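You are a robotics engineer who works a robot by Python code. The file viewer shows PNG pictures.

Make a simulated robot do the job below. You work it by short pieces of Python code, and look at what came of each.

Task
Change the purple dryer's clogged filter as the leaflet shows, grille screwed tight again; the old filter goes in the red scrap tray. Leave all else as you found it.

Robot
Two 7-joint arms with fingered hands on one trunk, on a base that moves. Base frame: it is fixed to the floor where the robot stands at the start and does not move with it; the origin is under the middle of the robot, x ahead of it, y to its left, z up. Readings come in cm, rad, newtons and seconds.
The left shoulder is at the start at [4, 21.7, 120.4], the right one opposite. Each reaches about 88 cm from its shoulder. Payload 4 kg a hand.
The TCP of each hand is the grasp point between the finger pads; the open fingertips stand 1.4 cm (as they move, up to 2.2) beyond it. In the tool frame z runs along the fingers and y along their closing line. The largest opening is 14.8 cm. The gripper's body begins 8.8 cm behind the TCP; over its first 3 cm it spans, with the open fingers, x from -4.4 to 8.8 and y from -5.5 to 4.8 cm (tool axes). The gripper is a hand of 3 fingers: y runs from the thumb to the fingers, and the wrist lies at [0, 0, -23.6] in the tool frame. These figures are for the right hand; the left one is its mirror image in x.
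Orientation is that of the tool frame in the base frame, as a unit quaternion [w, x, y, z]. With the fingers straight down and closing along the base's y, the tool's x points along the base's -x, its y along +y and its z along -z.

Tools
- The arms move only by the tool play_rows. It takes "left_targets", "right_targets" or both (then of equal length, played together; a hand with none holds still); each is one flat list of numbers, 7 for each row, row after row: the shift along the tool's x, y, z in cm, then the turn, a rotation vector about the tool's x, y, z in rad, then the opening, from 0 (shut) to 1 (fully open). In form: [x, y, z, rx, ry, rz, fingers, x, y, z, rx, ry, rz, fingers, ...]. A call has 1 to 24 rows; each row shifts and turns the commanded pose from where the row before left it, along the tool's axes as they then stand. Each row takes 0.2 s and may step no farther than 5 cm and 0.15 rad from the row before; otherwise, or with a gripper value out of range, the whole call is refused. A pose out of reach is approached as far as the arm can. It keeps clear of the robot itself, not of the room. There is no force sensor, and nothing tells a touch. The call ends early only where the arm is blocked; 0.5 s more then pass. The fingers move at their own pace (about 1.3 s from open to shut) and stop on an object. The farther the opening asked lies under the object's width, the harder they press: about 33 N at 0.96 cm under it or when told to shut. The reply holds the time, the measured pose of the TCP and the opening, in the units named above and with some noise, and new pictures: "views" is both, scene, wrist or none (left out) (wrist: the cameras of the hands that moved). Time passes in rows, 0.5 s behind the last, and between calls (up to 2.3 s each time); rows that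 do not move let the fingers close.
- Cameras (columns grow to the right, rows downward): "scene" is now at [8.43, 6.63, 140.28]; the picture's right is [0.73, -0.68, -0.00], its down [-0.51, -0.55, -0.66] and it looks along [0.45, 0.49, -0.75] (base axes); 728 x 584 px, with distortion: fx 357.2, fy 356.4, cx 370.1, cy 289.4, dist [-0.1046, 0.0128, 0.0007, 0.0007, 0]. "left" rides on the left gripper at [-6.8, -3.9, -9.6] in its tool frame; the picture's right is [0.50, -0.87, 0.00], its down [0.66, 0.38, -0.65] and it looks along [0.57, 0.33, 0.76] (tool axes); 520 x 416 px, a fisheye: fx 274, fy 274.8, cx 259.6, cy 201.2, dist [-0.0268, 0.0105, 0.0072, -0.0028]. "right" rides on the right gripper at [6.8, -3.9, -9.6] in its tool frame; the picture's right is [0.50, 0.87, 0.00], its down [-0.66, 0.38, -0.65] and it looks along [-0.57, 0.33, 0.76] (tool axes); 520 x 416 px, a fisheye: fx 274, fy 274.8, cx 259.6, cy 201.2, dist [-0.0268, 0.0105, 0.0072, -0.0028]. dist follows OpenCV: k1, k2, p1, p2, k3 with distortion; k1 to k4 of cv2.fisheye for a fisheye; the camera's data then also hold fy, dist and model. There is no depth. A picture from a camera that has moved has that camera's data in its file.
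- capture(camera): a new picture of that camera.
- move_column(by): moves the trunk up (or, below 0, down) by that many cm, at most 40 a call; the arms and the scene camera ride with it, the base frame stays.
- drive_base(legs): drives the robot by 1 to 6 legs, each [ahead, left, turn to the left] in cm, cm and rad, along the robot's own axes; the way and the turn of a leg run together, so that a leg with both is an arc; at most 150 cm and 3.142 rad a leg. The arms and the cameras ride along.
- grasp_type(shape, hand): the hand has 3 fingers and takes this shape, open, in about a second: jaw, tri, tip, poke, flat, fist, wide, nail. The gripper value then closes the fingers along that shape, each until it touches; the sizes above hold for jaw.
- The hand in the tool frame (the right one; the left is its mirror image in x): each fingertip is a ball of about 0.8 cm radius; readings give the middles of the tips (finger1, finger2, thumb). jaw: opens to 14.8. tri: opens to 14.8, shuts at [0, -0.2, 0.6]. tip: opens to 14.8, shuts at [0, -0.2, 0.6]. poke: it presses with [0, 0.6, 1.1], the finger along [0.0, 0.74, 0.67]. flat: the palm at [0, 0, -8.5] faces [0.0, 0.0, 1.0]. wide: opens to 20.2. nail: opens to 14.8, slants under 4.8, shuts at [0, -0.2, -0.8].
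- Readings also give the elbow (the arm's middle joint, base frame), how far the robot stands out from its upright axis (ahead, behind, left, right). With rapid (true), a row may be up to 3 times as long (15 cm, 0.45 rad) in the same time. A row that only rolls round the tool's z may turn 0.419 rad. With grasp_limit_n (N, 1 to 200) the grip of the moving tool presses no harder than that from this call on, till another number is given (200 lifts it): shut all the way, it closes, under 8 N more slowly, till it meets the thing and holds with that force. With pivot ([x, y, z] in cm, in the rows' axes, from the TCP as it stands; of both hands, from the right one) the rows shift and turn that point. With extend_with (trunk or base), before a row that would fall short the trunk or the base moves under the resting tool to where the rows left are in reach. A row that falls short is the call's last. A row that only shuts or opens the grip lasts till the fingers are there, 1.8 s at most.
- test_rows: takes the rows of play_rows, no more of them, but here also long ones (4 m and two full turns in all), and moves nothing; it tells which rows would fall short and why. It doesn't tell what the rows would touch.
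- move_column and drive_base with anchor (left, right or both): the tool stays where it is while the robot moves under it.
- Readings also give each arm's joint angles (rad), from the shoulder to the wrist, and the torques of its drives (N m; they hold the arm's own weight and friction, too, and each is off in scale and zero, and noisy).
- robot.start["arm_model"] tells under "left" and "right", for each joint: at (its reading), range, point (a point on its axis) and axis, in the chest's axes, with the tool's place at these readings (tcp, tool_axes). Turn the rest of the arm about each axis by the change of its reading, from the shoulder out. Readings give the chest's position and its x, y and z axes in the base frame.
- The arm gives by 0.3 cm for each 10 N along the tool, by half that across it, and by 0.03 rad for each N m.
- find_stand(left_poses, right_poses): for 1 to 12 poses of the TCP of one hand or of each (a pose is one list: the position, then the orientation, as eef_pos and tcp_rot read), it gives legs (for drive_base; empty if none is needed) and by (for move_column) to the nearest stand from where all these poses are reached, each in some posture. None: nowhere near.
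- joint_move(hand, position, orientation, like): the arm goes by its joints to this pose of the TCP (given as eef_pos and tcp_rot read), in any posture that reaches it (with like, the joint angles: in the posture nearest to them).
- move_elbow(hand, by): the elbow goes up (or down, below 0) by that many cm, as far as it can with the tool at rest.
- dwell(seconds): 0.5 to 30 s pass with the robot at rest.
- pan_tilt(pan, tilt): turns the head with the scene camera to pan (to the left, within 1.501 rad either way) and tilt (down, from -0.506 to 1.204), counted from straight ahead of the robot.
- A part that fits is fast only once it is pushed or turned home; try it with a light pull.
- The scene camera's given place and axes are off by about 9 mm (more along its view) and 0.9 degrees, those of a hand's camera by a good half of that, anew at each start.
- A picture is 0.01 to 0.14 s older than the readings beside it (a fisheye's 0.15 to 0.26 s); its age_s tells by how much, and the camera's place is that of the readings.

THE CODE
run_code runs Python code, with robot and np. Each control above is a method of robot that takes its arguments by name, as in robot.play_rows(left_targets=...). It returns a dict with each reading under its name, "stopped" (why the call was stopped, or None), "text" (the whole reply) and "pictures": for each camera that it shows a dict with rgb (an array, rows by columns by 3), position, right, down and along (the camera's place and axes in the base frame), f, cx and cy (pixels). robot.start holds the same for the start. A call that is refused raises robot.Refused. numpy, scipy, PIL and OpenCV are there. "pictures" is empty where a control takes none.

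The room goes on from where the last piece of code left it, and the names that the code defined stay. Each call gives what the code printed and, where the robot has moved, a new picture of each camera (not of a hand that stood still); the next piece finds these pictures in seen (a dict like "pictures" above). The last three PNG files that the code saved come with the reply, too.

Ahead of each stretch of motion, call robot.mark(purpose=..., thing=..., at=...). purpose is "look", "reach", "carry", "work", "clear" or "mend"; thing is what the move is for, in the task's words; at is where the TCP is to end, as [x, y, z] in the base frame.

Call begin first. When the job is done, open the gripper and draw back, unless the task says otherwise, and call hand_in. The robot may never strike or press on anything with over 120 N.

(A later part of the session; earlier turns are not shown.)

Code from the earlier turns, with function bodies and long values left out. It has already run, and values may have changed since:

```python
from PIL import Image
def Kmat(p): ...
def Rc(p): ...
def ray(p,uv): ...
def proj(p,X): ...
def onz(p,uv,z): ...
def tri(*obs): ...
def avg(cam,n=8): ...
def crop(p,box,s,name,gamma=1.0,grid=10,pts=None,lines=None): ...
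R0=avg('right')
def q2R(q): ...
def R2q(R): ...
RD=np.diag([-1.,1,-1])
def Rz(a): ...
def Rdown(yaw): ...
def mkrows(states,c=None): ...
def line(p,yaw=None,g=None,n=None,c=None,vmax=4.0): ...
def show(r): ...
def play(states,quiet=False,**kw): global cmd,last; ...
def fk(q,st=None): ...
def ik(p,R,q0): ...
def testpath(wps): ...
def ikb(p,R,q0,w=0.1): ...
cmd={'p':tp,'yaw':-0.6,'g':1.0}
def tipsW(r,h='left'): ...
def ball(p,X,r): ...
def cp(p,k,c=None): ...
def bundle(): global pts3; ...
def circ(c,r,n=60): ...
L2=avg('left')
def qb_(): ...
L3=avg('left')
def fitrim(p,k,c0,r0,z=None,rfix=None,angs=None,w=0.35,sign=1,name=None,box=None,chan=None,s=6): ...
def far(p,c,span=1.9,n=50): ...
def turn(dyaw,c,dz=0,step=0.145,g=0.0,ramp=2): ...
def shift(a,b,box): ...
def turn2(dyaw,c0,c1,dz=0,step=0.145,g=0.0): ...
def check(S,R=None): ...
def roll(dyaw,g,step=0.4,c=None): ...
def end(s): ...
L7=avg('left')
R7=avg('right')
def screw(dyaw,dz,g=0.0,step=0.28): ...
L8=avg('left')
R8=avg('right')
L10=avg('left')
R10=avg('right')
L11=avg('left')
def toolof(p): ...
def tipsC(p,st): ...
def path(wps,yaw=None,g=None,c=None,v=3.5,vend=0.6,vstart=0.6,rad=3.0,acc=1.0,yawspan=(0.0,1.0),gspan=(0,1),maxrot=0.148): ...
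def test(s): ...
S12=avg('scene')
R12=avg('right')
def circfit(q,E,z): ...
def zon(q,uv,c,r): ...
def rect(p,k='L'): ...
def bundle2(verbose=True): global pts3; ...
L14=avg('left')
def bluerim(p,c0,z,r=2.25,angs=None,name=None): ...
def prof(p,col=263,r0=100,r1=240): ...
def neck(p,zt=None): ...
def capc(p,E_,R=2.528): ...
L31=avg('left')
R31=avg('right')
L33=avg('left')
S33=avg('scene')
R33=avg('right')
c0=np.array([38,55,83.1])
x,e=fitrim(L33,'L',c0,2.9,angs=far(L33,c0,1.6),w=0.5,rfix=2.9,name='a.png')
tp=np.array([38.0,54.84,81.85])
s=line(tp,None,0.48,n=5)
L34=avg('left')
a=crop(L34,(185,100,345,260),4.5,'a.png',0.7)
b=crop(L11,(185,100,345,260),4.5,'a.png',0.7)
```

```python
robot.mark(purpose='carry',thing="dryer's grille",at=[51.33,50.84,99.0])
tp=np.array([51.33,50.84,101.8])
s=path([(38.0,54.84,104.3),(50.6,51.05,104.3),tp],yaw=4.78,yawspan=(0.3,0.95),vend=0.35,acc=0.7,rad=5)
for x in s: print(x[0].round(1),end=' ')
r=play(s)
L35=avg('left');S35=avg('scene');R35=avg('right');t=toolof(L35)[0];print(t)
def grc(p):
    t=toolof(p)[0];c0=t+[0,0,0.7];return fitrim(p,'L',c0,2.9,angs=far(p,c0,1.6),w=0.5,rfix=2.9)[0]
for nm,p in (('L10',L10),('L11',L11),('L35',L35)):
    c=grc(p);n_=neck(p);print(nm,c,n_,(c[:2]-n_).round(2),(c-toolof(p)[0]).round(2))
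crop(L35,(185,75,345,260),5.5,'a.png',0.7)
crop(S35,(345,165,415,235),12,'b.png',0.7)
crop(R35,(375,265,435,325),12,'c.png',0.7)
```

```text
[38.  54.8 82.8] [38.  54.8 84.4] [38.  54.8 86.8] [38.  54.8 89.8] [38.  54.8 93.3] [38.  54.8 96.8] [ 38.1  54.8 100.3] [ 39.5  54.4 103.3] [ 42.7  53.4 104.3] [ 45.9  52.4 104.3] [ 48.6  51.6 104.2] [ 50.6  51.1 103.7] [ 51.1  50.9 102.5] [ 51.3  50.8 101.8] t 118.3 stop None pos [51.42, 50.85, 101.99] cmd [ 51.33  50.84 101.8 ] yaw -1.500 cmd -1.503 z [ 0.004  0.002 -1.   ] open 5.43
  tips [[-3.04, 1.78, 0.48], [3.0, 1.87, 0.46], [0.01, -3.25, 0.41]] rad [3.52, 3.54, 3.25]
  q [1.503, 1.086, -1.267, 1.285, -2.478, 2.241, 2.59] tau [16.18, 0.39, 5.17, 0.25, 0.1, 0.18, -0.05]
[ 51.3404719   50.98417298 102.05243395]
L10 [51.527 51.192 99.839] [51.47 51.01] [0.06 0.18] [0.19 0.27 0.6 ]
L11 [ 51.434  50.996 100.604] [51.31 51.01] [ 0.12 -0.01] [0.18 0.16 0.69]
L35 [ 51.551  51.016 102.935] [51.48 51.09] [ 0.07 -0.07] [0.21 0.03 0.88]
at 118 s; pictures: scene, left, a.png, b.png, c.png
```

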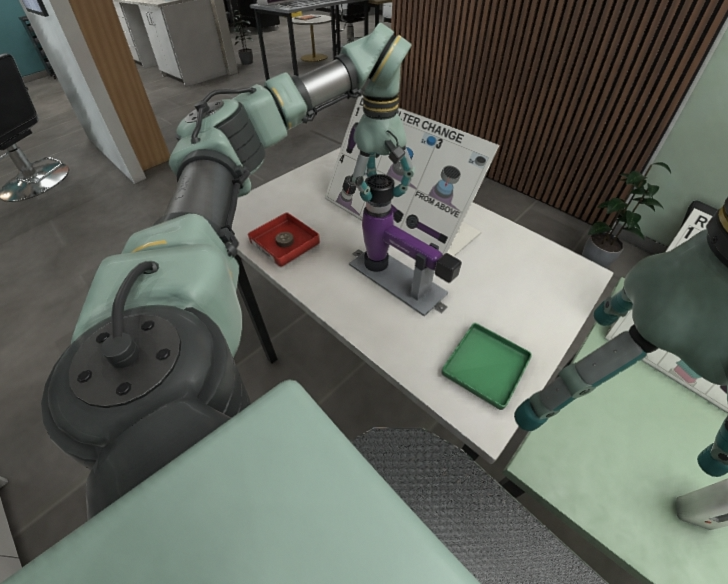

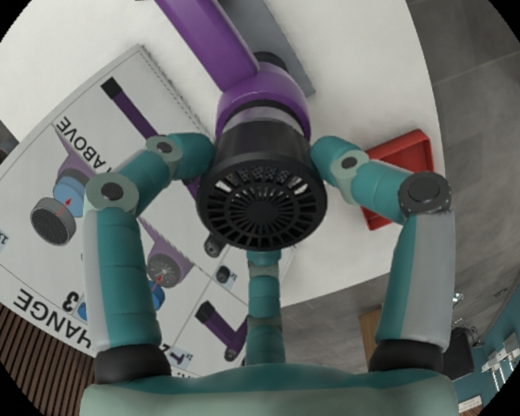

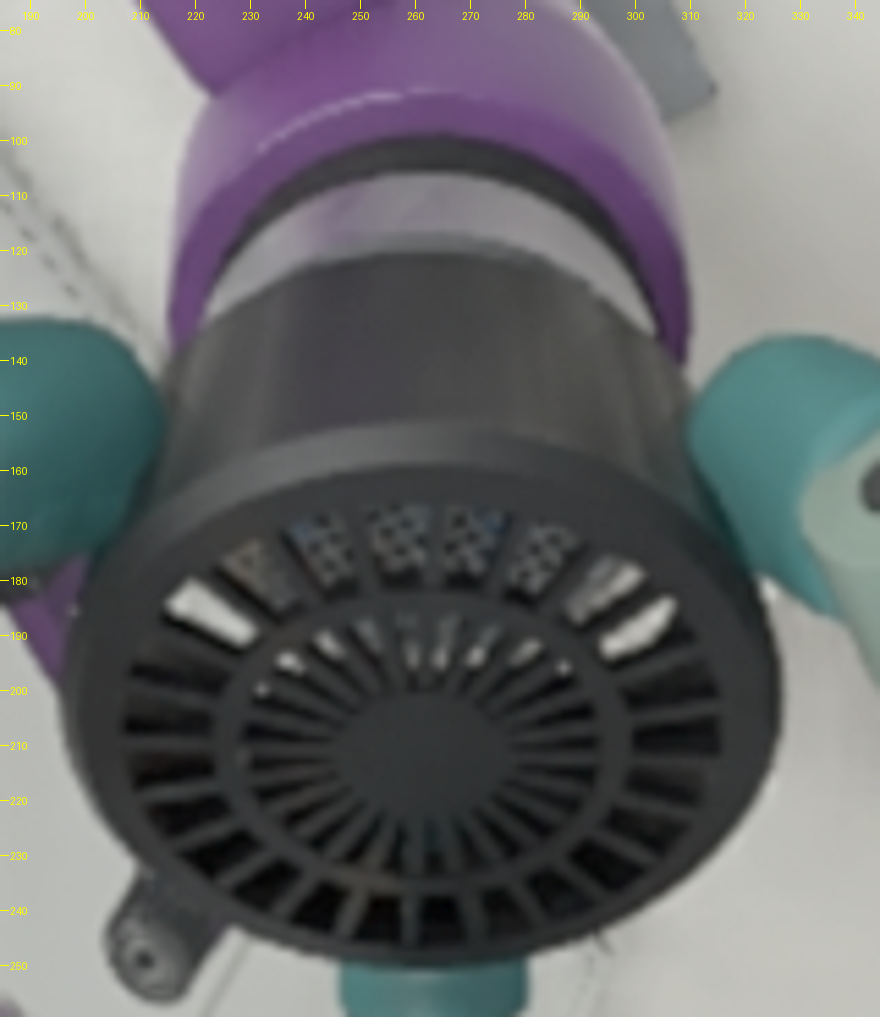

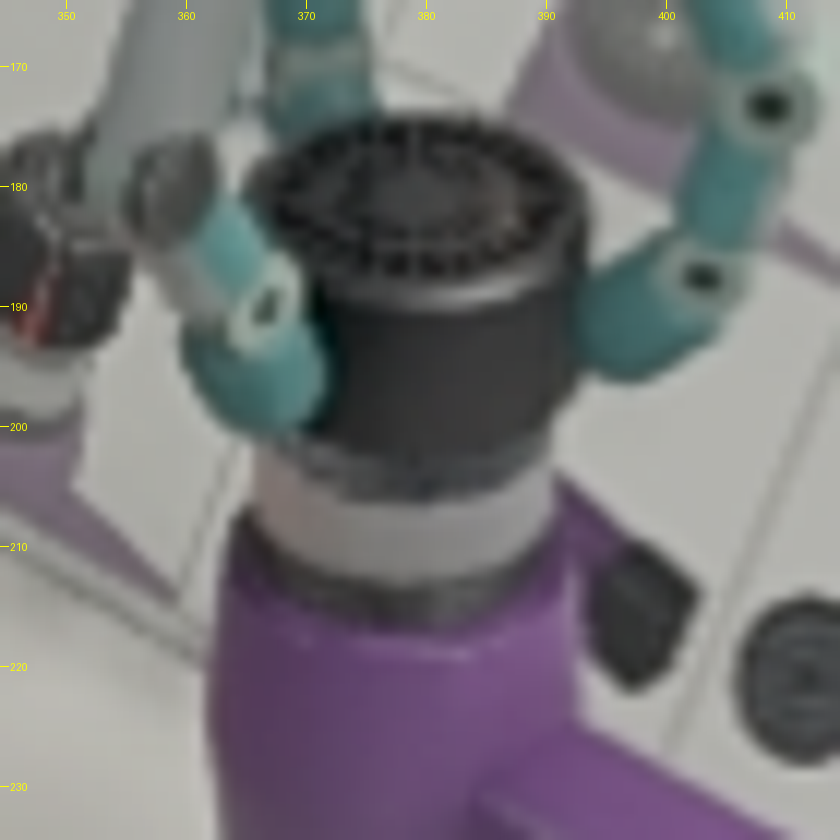

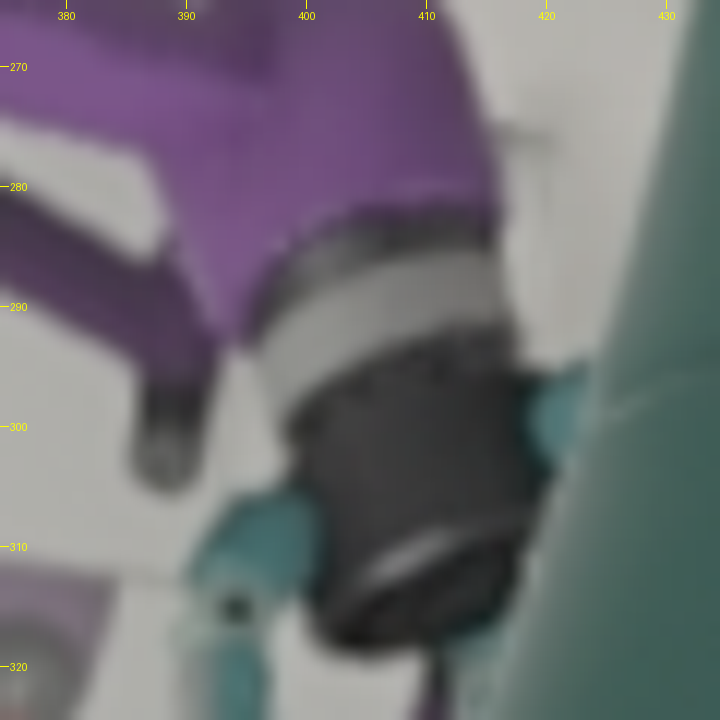

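```python
s=line((51.31,50.9,100.9),n=2);s+=line((51.31,50.9,98.6),n=7,c=end(s))
r=play(s)
L36=avg('left');S36=avg('scene');R36=avg('right');t=toolof(L36)[0];print(t,grc(L36),grc(L36)-t);check(S36,R36)
a=crop(L36,(185,85,345,260),4,'a.png',0.7);b=crop(L10,(185,85,345,260),4,'a.png',0.7);c=crop(L8,(185,85,345,260),4,'a.png',0.7)
Image.fromarray(np.hstack([a,b,c])).save('a.png')
Image.fromarray(np.hstack([crop(p,(385,270,425,315),12,'c.png',0.6) for p in (R36,R10,R8)])).save('c.png')
```

```text
t 120.5 stop None pos [51.47, 50.93, 99.11] cmd [51.31 50.9  98.6 ] yaw -1.499 cmd -1.503 z [ 0.006 -0.003 -1.   ] open 5.46
  tips [[-3.04, 1.78, 0.48], [3.0, 1.87, 0.46], [0.02, -3.2, 0.46]] rad [3.52, 3.54, 3.2]
  q [1.421, 1.089, -1.23, 1.288, -2.454, 2.166, 2.632] tau [11.23, 1.12, 3.87, 0.03, -0.01, -0.37, -0.08]
[51.3724875  51.00160724 99.10561408] [51.656 51.209 99.859] [0.2835125  0.20739276 0.75338592]
plate [-0.1   0.31] barrel [0.21 0.21] hend [0.   0.95] R plate [0.05 0.23] R barrel [-0.31  0.3 ] R hend [-0.07  0.3 ]
at 120 s; pictures: scene, left, a.png, c.png
```

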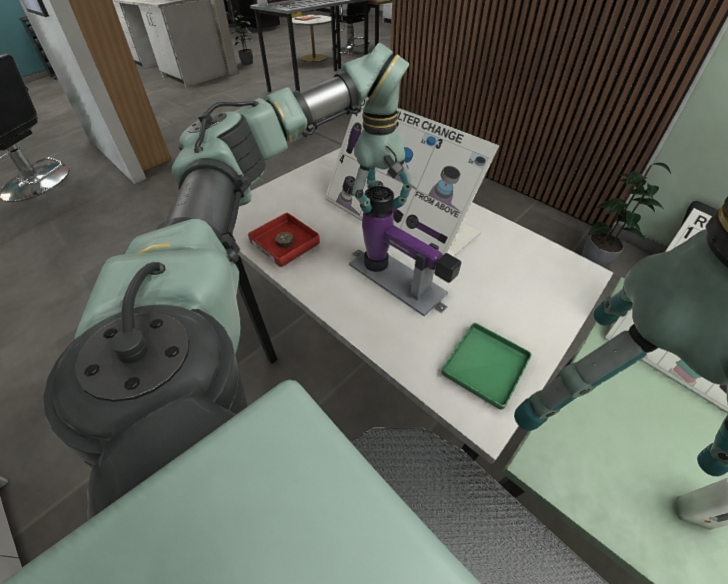

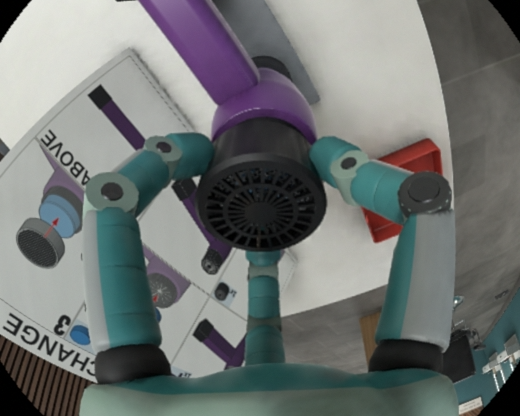

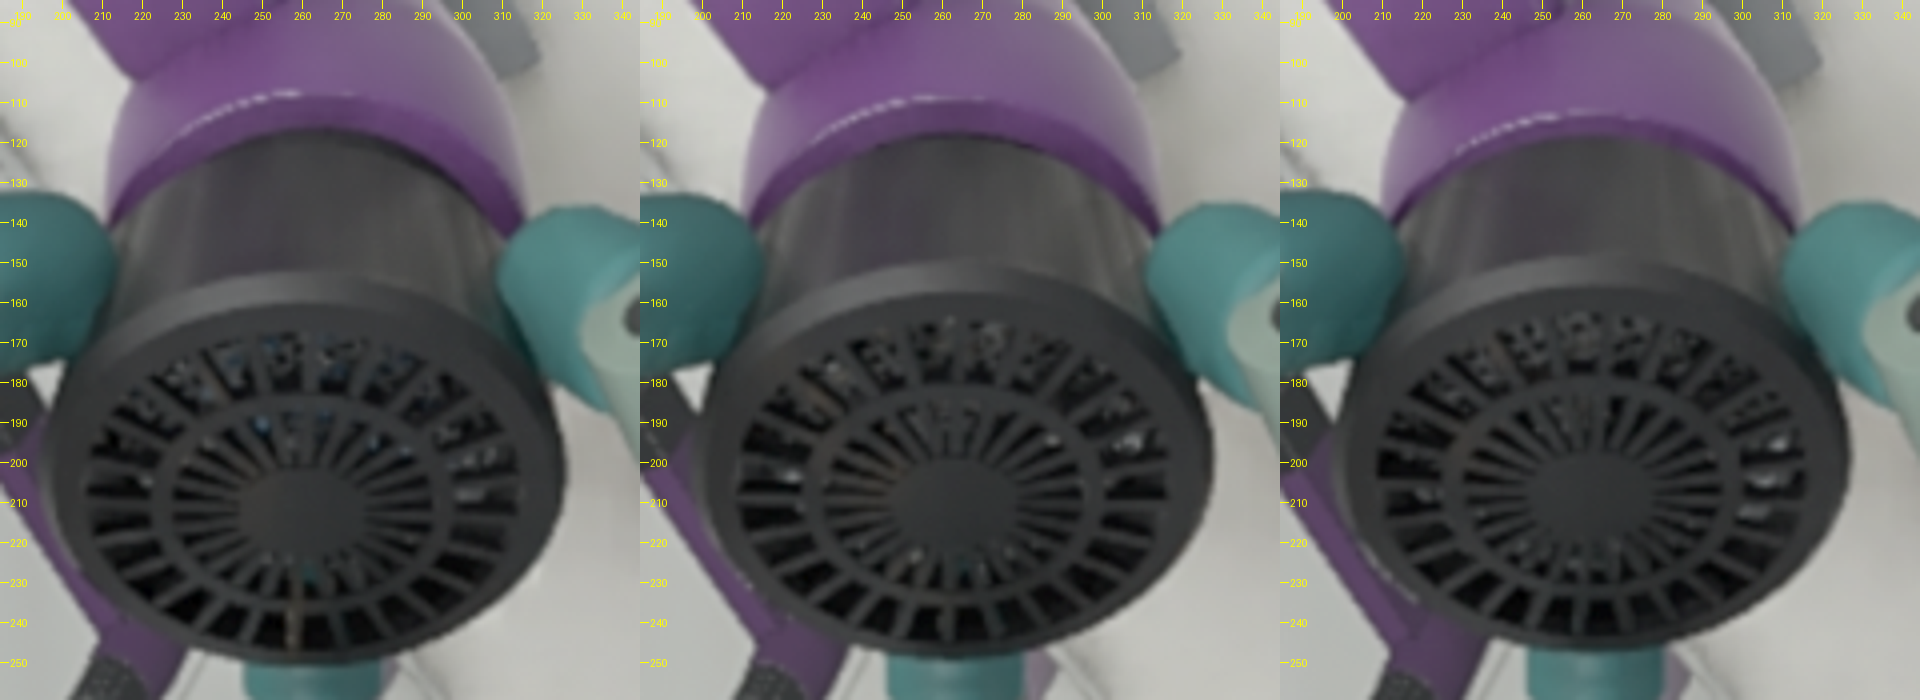

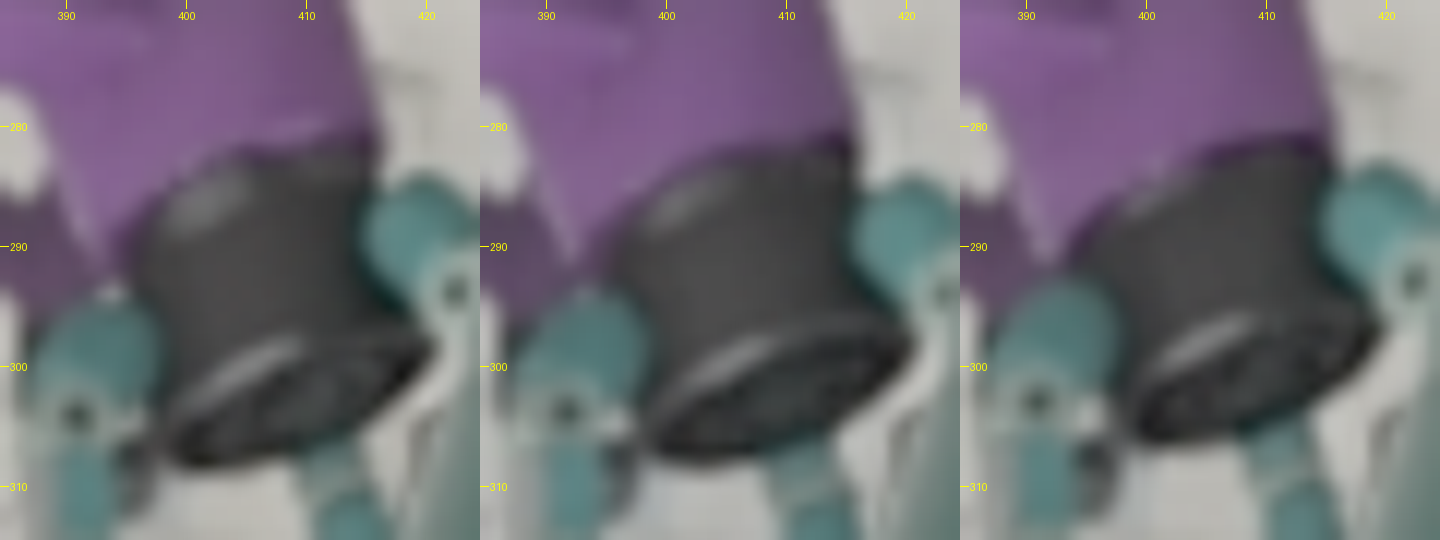

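```python
robot.mark(purpose='work',thing="dryer's grille (screw on)",at=[51.35,50.87,98.1])
C=np.array([51.36,50.88])
s=[(np.array([51.195,50.905,98.62]),cmd['yaw'],0.0)]
save=cmd;cmd=end(s);s+=turn(-2.95,C,dz=-0.08);cmd=save;print(len(s))
r=play(s)
L37=avg('left');S37=avg('scene');R37=avg('right');t=toolof(L37)[0];print(t);check(S37,R37)
a=crop(L37,(185,85,345,260),4,'a.png',0.7);b=crop(L36,(185,85,345,260),4,'a.png',0.7)
Image.fromarray(np.hstack([a,b])).save('a.png')
Image.fromarray(np.hstack([crop(p,(385,270,425,315),12,'c.png',0.6) for p in (R37,R36,R8)])).save('c.png')
```

```text
24
t 125.7 stop None pos [51.54, 50.97, 98.66] cmd [51.53 50.89 98.54] yaw 1.835 cmd 1.830 z [-0.     0.003 -1.   ] open 5.42
  tips [[-3.04, 1.78, 0.48], [3.0, 1.87, 0.46], [0.0, -3.28, 0.5]] rad [3.52, 3.54, 3.28]
  q [1.658, 1.098, -1.634, 1.288, -2.175, 1.943, -0.18] tau [17.58, -0.96, 6.25, -0.03, -0.14, -0.22, -0.05]
[51.57368061 50.87197675 98.66323253]
plate [-0.11  0.59] barrel [0.27 0.2 ] hend [-0.15  1.41] R plate [0.14 0.15] R barrel [-0.18  0.29] R hend [0.23 0.02]
at 126 s; pictures: scene, left, a.png, c.png
```

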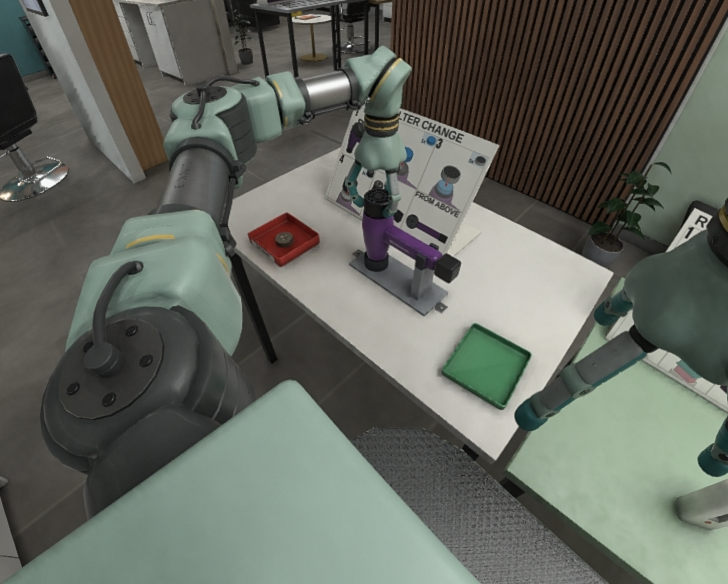

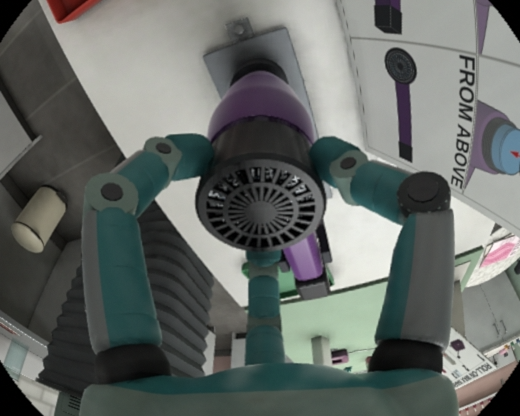

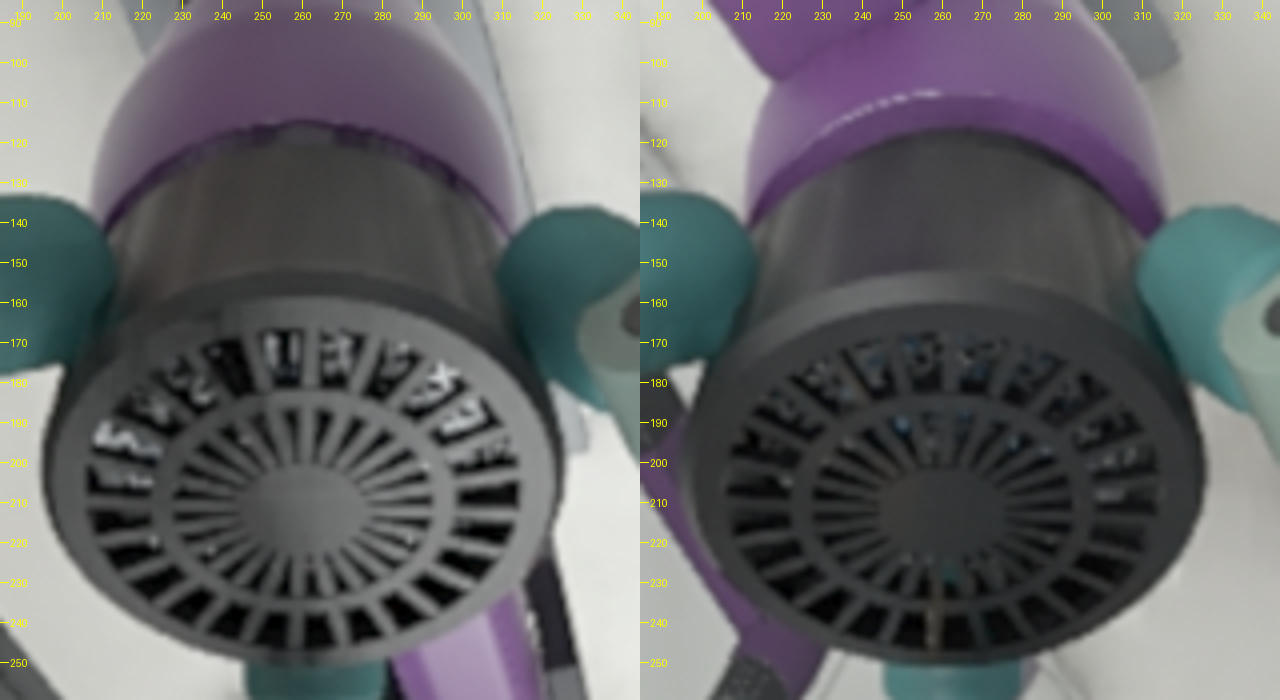

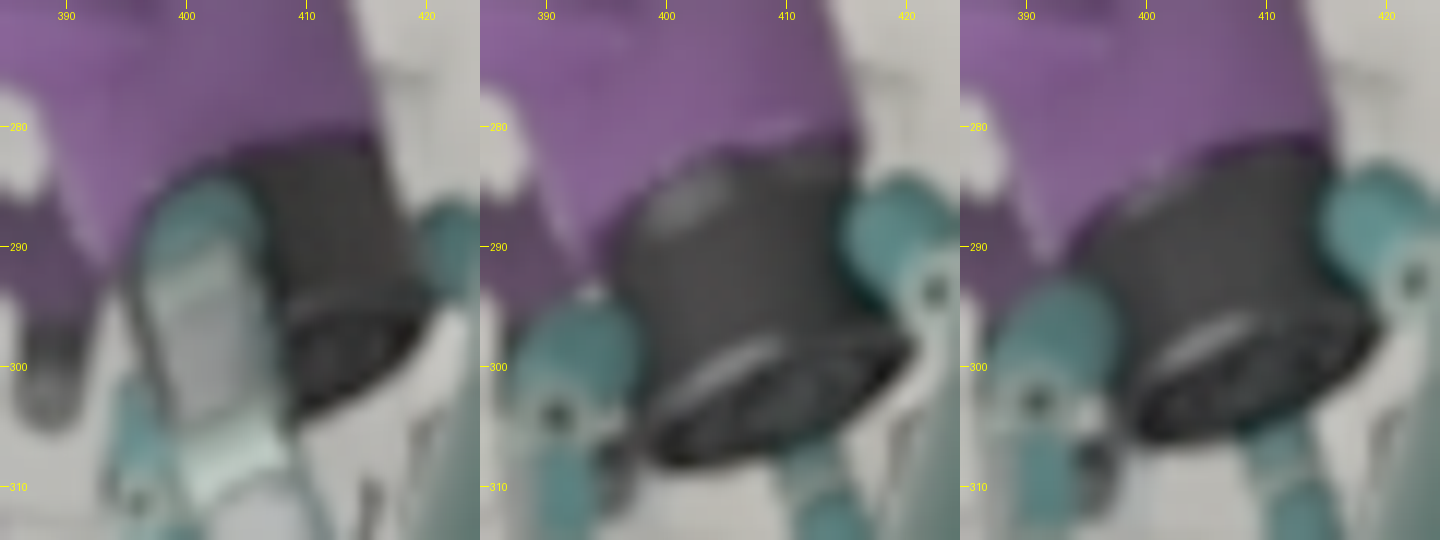

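```python
r=play(turn(-2.6,C,dz=-0.25))
L38=avg('left');S38=avg('scene');R38=avg('right');t=toolof(L38)[0];print(t,grc(L38));check(S38,R38)
Image.fromarray(np.hstack([crop(p,(185,85,345,260),4,'a.png',0.7) for p in (L38,L7,L3)])).save('a.png')
Image.fromarray(np.hstack([crop(p,(385,270,425,315),12,'c.png',0.6) for p in (R38,R7,R0)])).save('c.png')
```

```text
t 130.3 stop None pos [51.39, 50.79, 98.65] cmd [51.22 50.79 98.29] yaw -0.769 cmd -0.770 z [-0.004  0.002 -1.   ] open 5.36
  tips [[-3.04, 1.78, 0.48], [3.0, 1.87, 0.46], [0.0, -3.28, 0.5]] rad [3.52, 3.54, 3.28]
  q [1.812, 1.087, -1.894, 1.292, -2.004, 1.813, -2.728] tau [16.16, -3.66, 5.94, -0.86, -0.22, -0.36, -0.09]
[51.33277883 50.85572753 98.54486322] [51.485 51.069 99.394]
plate [-0.06  0.52] barrel [0.14 0.18] hend [-0.72  0.99] R plate [0.08 0.19] R barrel [-0.36  0.25] R hend [0.57 0.17]
at 130 s; pictures: scene, left, a.png, c.png
```

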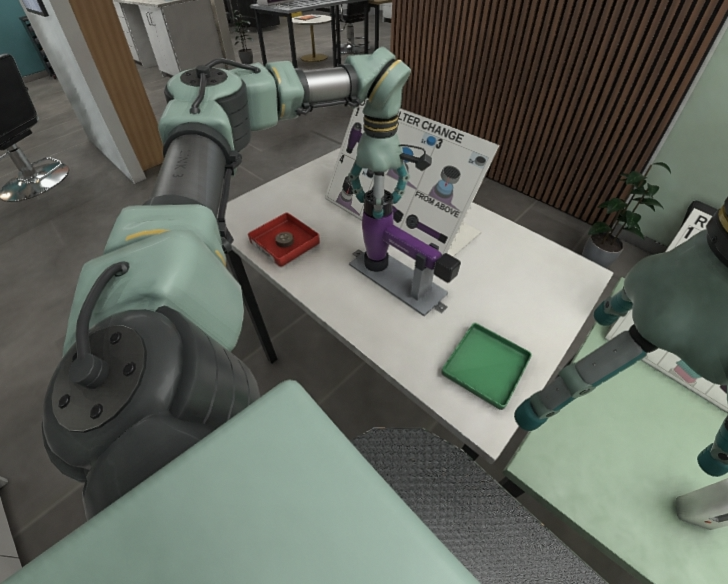

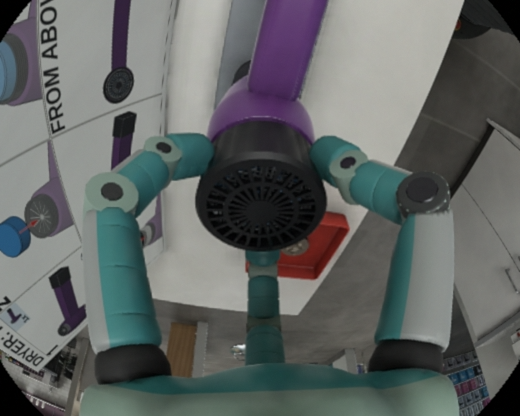

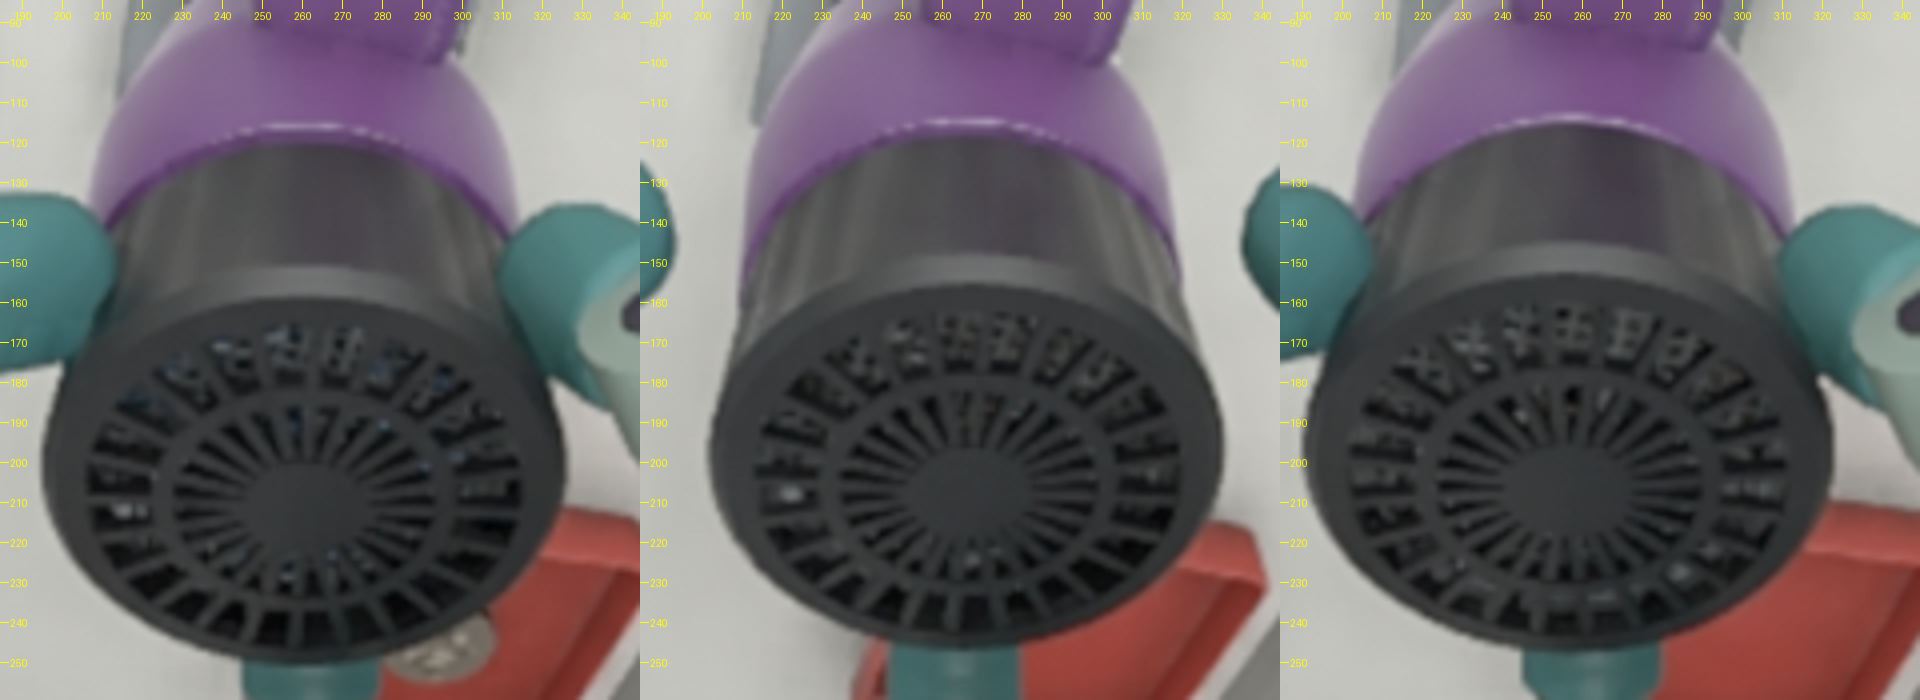

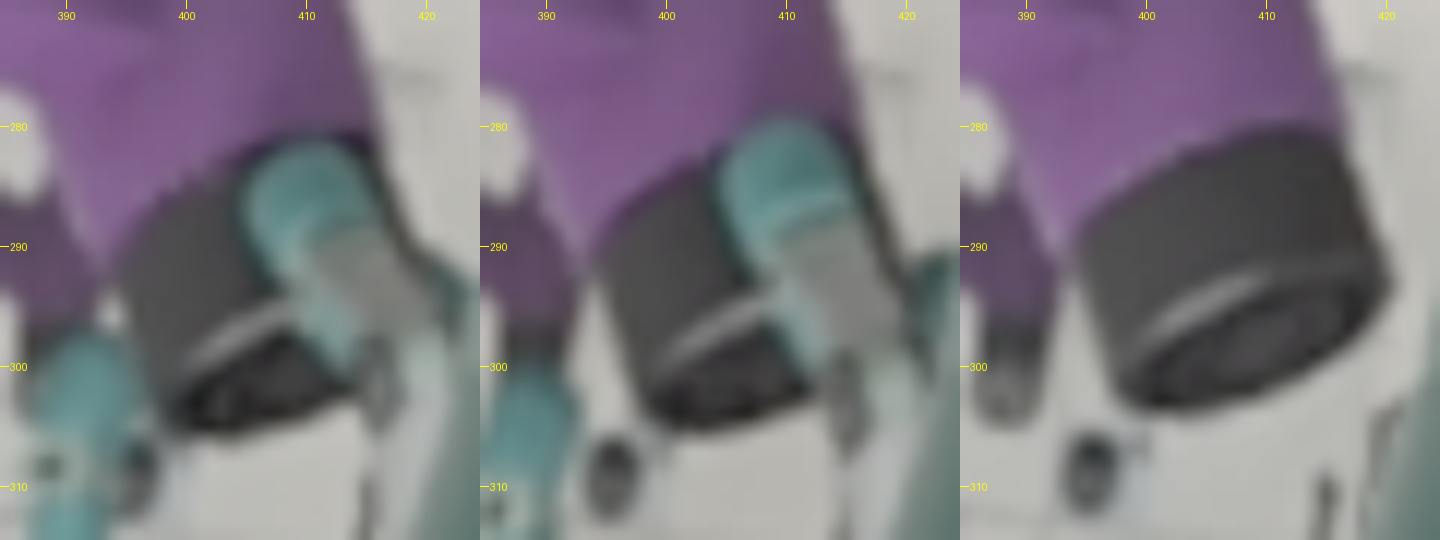

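```python
s=[(cmd['p'].copy(),cmd['yaw'],0.52)]
s+=line((51.35,50.86,98.35),cmd['yaw']+0.12,0.52,n=1,c=end(s))
s+=roll(5.43,0.52,c=end(s))
s+=[(s[-1][0],s[-1][1],0.0)]
r=play(s,grasp_limit_n=30)
assert not r['stopped']
L39=avg('left',4)
r=play(screw(-5.2,-0.25))
L40=avg('left');S40=avg('scene');R40=avg('right');t=toolof(L40)[0];print(t,grc(L40));check(S40,R40)
Image.fromarray(np.hstack([crop(p,(185,85,345,260),4,'a.png',0.7) for p in (L39,L40,L3)])).save('a.png')
Image.fromarray(np.hstack([crop(p,(385,270,425,315),12,'c.png',0.6) for p in (R40,R38,R0)])).save('c.png')
```

```text
t 137.0 stop None pos [51.32, 50.98, 98.58] cmd [51.35 50.86 98.35] yaw -1.499 cmd -1.503 z [-0.003 -0.003 -1.   ] open 5.45
  tips [[-2.96, 1.69, 0.46], [3.04, 1.66, 0.48], [0.01, -3.35, 0.53]] rad [3.41, 3.46, 3.35]
  q [1.422, 1.089, -1.251, 1.29, -2.435, 2.145, 2.649] tau [17.1, 0.44, 6.24, 0.57, 0.07, 0.07, 0.0]
t 142.2 stop None pos [51.32, 50.84, 98.4] cmd [51.35 50.86 98.1 ] yaw -0.417 cmd -0.420 z [-0.002  0.002 -1.   ] open 5.45
  tips [[-2.95, 1.85, 0.49], [3.07, 1.78, 0.4], [0.0, -3.37, 0.46]] rad [3.48, 3.55, 3.37]
  q [1.794, 1.091, -1.869, 1.295, -2.019, 1.817, -2.372] tau [16.94, -2.89, 6.54, -0.89, -0.14, -0.01, -0.07]
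[51.45985217 50.77972348 98.43286052] [51.408 50.901 99.233]
plate [-0.11  0.51] barrel [0.13 0.23] hend [-0.52  1.23] R plate [0.08 0.16] R barrel [-0.2   0.28] R hend [0.38 0.09]
at 142 s; pictures: scene, left, a.png, c.png
```

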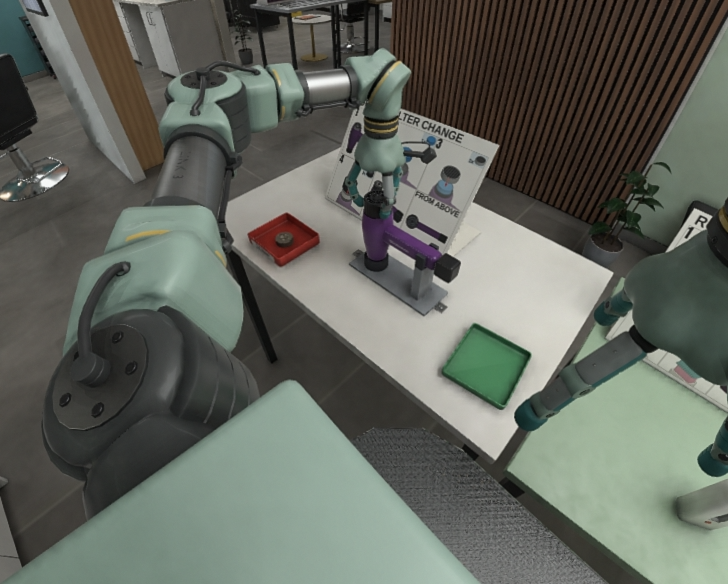

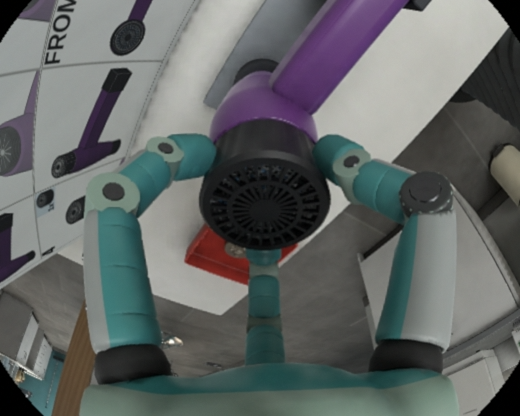

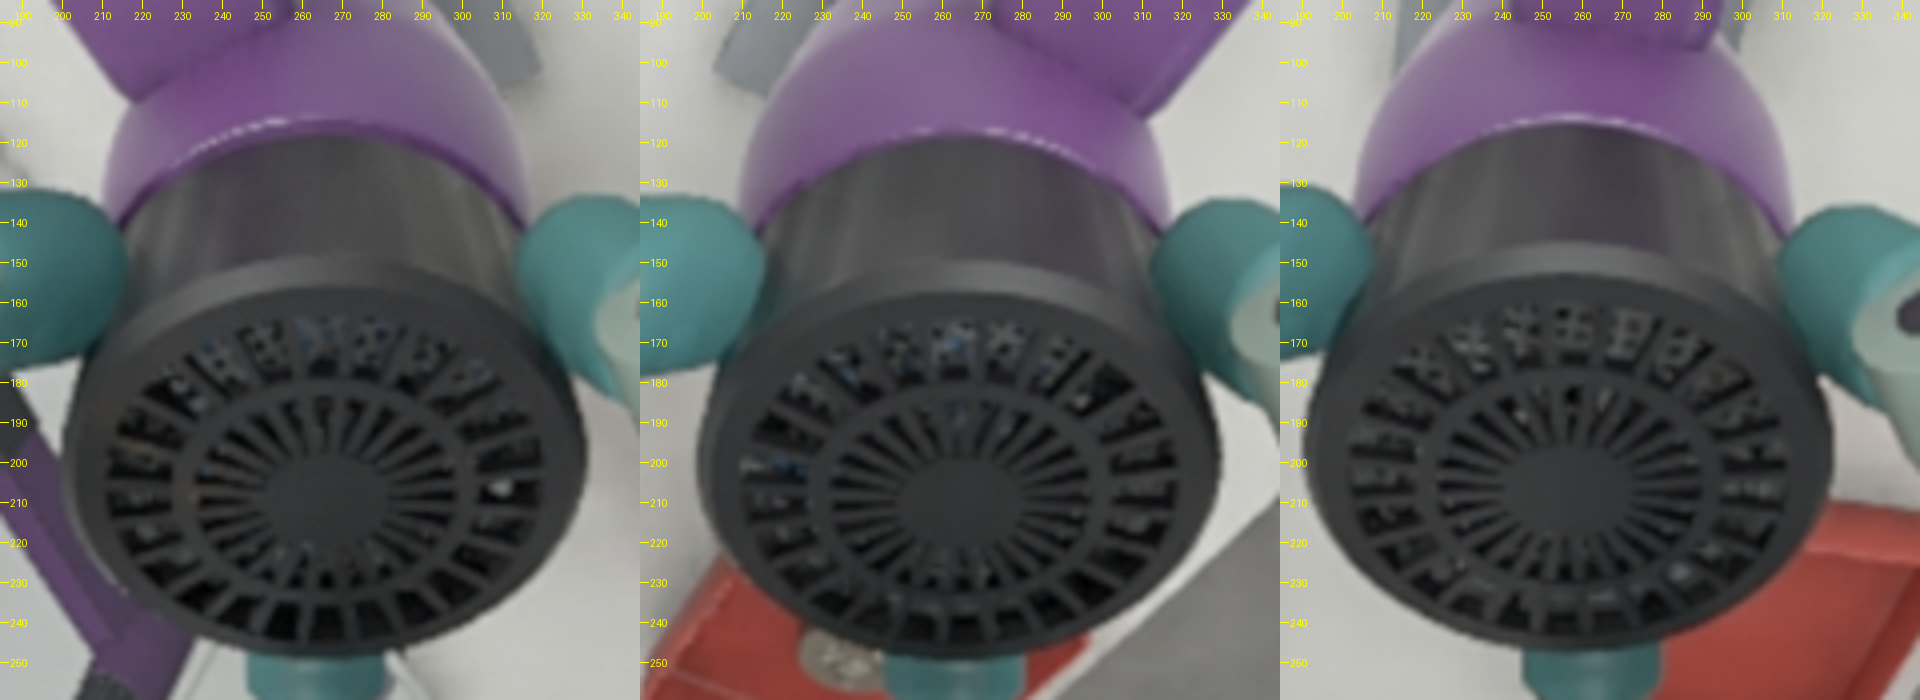

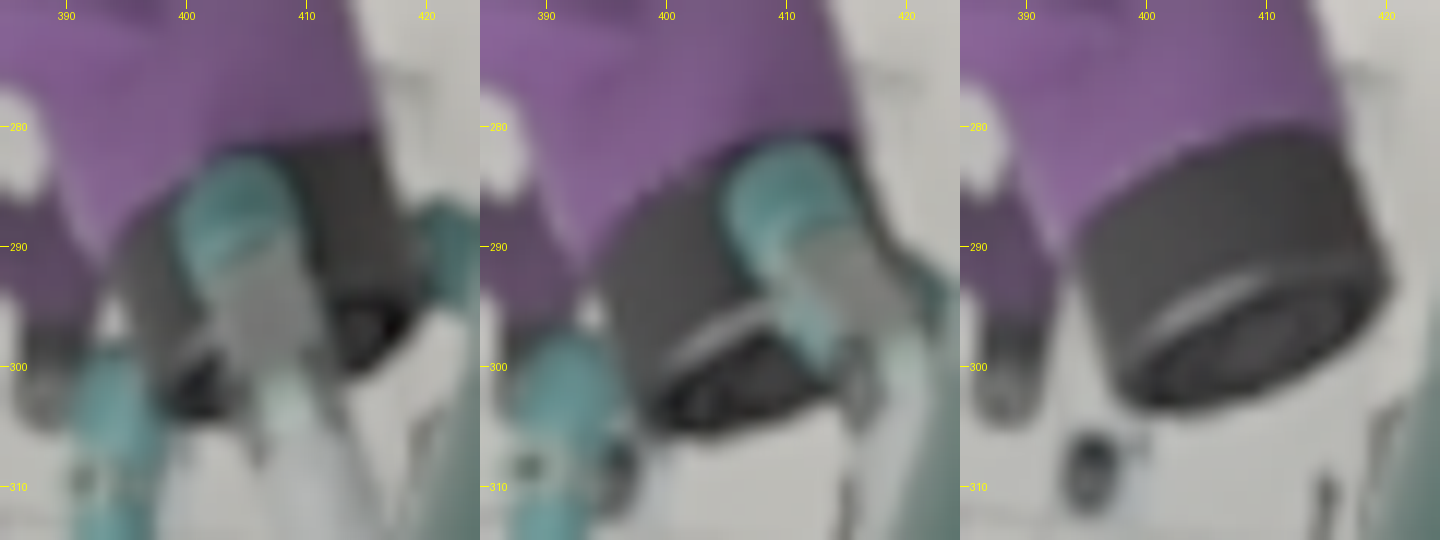

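```python
s=[(cmd['p'].copy(),cmd['yaw'],0.52)]
s+=roll(3.6,0.52,c=end(s))
s+=[(s[-1][0],s[-1][1],0.0)]
r=play(s,grasp_limit_n=30)
assert not r['stopped']
L41=avg('left',4)
def lag(r):
    M=q2R(r['left_tcp_rot'])@RD.T;return (np.arctan2(M[1,0],M[0,0])-cmd['yaw']+np.pi)%(2*np.pi)-np.pi
def spokes(p,c=None):
    from scipy.ndimage import map_coordinates
    t,R=toolof(p);x=grc(p);a=np.linspace(0,2*np.pi,720,endpoint=False);im=p['rgb'].astype(float).mean(2);ph=0
    a0=np.arctan2(R[1,0],R[0,0])
    for rr in (1.0,1.2):
        uv=proj(cp(p,'L'),x+[0,0,0.05]+rr*np.c_[np.cos(a+a0),np.sin(a+a0),0*a]);v=map_coordinates(im,[uv[:,1],uv[:,0]],order=1);ph+=(v*np.exp(-24j*a)).sum()
    return round(float(np.angle(ph)/24),3)
print(spokes(L39),spokes(L40),spokes(L41))
tot=0
for d in (1.3,0.3,0.3,0.3,0.3):
    r=play(screw(-d,-0.045*d,step=0.2),quiet=True);tot+=d
    Lq=avg('left',2)
    print(round(tot,2),'lag %.3f'%lag(r),'tau',r['left_joint torques'][4:],'z',r['left_eef_pos'][2],'spoke',spokes(Lq),r['stopped'])
    if r['stopped'] or abs(r['left_joint torques'][6])>0.35 or lag(r)>0.02: break
L42=avg('left');S42=avg('scene');R42=avg('right');check(S42,R42);show(r)
Image.fromarray(np.hstack([crop(p,(185,85,345,260),4,'a.png',0.7) for p in (L41,L42,L3)])).save('a.png')
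```

```text
t 147.1 stop None pos [51.41, 50.81, 98.42] cmd [51.35 50.86 98.1 ] yaw -3.100 cmd -3.103 z [-0.002 -0.004 -1.   ] open 5.52
  tips [[-2.99, 1.86, 0.47], [2.89, 1.67, 0.52], [-0.03, -3.44, 0.5]] rad [3.52, 3.34, 3.44]
  q [1.571, 1.103, -1.501, 1.292, -2.255, 2.007, 1.133] tau [15.84, -0.29, 5.74, 0.1, -0.01, 0.15, -0.01]
0.089 0.088 -0.11
1.3 lag -0.001 tau [-0.07, -0.06, -0.12] z 98.38 spoke -0.093 None
1.6 lag 0.002 tau [-0.02, -0.17, -0.13] z 98.36 spoke -0.068 None
1.9 lag 0.011 tau [0.34, 0.03, -0.19] z 98.34 spoke 0.016 None
2.2 lag 0.014 tau [0.89, 0.27, -0.66] z 98.31 spoke -0.024 None
plate [-0.01  0.63] barrel [0.53 0.49] hend [-0.17  1.34] R plate [0.04 0.23] R barrel [-0.53  0.26] R hend [0.32 0.08] 
t 152.1 stop None pos [51.43, 50.93, 98.31] cmd [51.35 50.86 98.  ] yaw 0.994 cmd 0.980 z [-0.005  0.002 -1.   ] open 5.53
  tips [[-2.77, 1.98, 0.48], [3.1, 1.37, 0.49], [-0.12, -3.49, 0.47]] rad [3.4, 3.39, 3.49]
  q [1.721, 1.096, -1.749, 1.292, -2.098, 1.88, -0.991] tau [15.25, -3.31, 5.92, 0.87, 0.89, 0.27, -0.66]
at 152 s; pictures: scene, left, a.png
```

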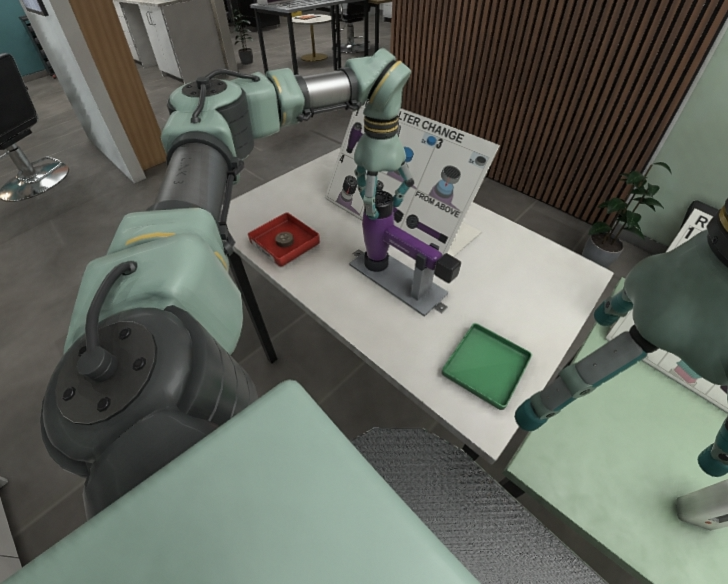

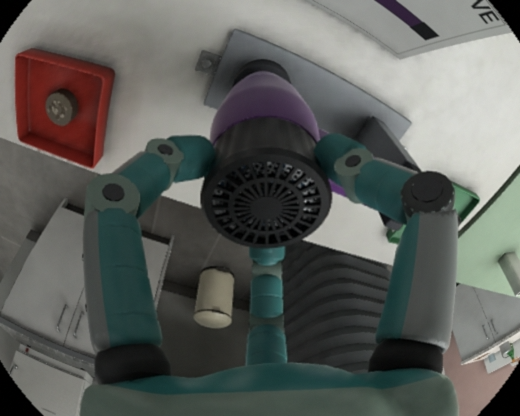

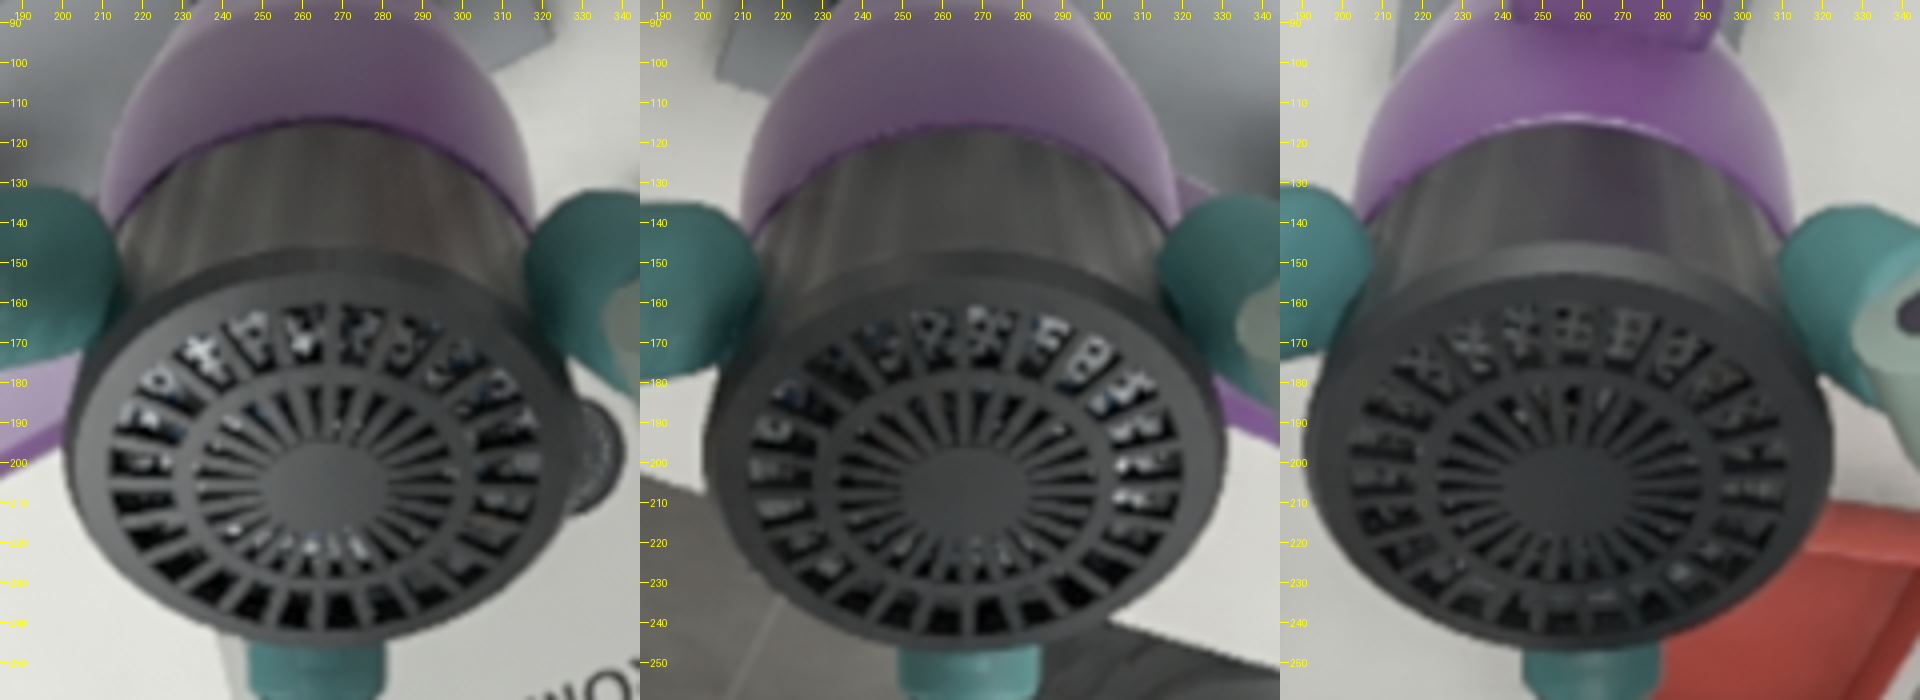

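```python
def absspoke(p):
    t,R=toolof(p);return round((spokes(p)+np.arctan2(R[1,0],R[0,0]))%(np.pi/12),3)
print('start',absspoke(L2),absspoke(L3),'now',absspoke(L42))
r=play([(cmd['p'].copy(),cmd['yaw']-0.06*k,0.0) for k in (1,2,3)],grasp_limit_n=40)
L43=avg('left');S43=avg('scene');R43=avg('right');check(S43,R43)
print('lag',lag(r),spokes(L42),spokes(L43),absspoke(L43))
Image.fromarray(np.hstack([crop(p,(185,85,345,260),4,'a.png',0.7) for p in (L42,L43)])).save('a.png')
```

```text
start 0.125 0.154 now 0.182
t 153.3 stop None pos [51.53, 50.9, 98.35] cmd [51.35 50.86 98.  ] yaw 0.836 cmd 0.800 z [-0.004 -0.006 -1.   ] open 5.51
  tips [[-2.59, 2.05, 0.49], [3.28, 1.09, 0.52], [-0.07, -3.4, 0.47]] rad [3.3, 3.46, 3.4]
  q [1.728, 1.098, -1.761, 1.288, -2.08, 1.868, -1.148] tau [14.65, -3.4, 5.59, 1.09, 0.71, 0.19, -1.23]
plate [-0.04  0.51] barrel [0.21 0.2 ] hend [-0.3   1.41] R plate [0.1  0.14] R barrel [-0.25  0.28] R hend [0.33 0.  ] 
lag 0.036038233871523495 -0.024 0.093 0.143
at 153 s; pictures: scene, left, a.png
```

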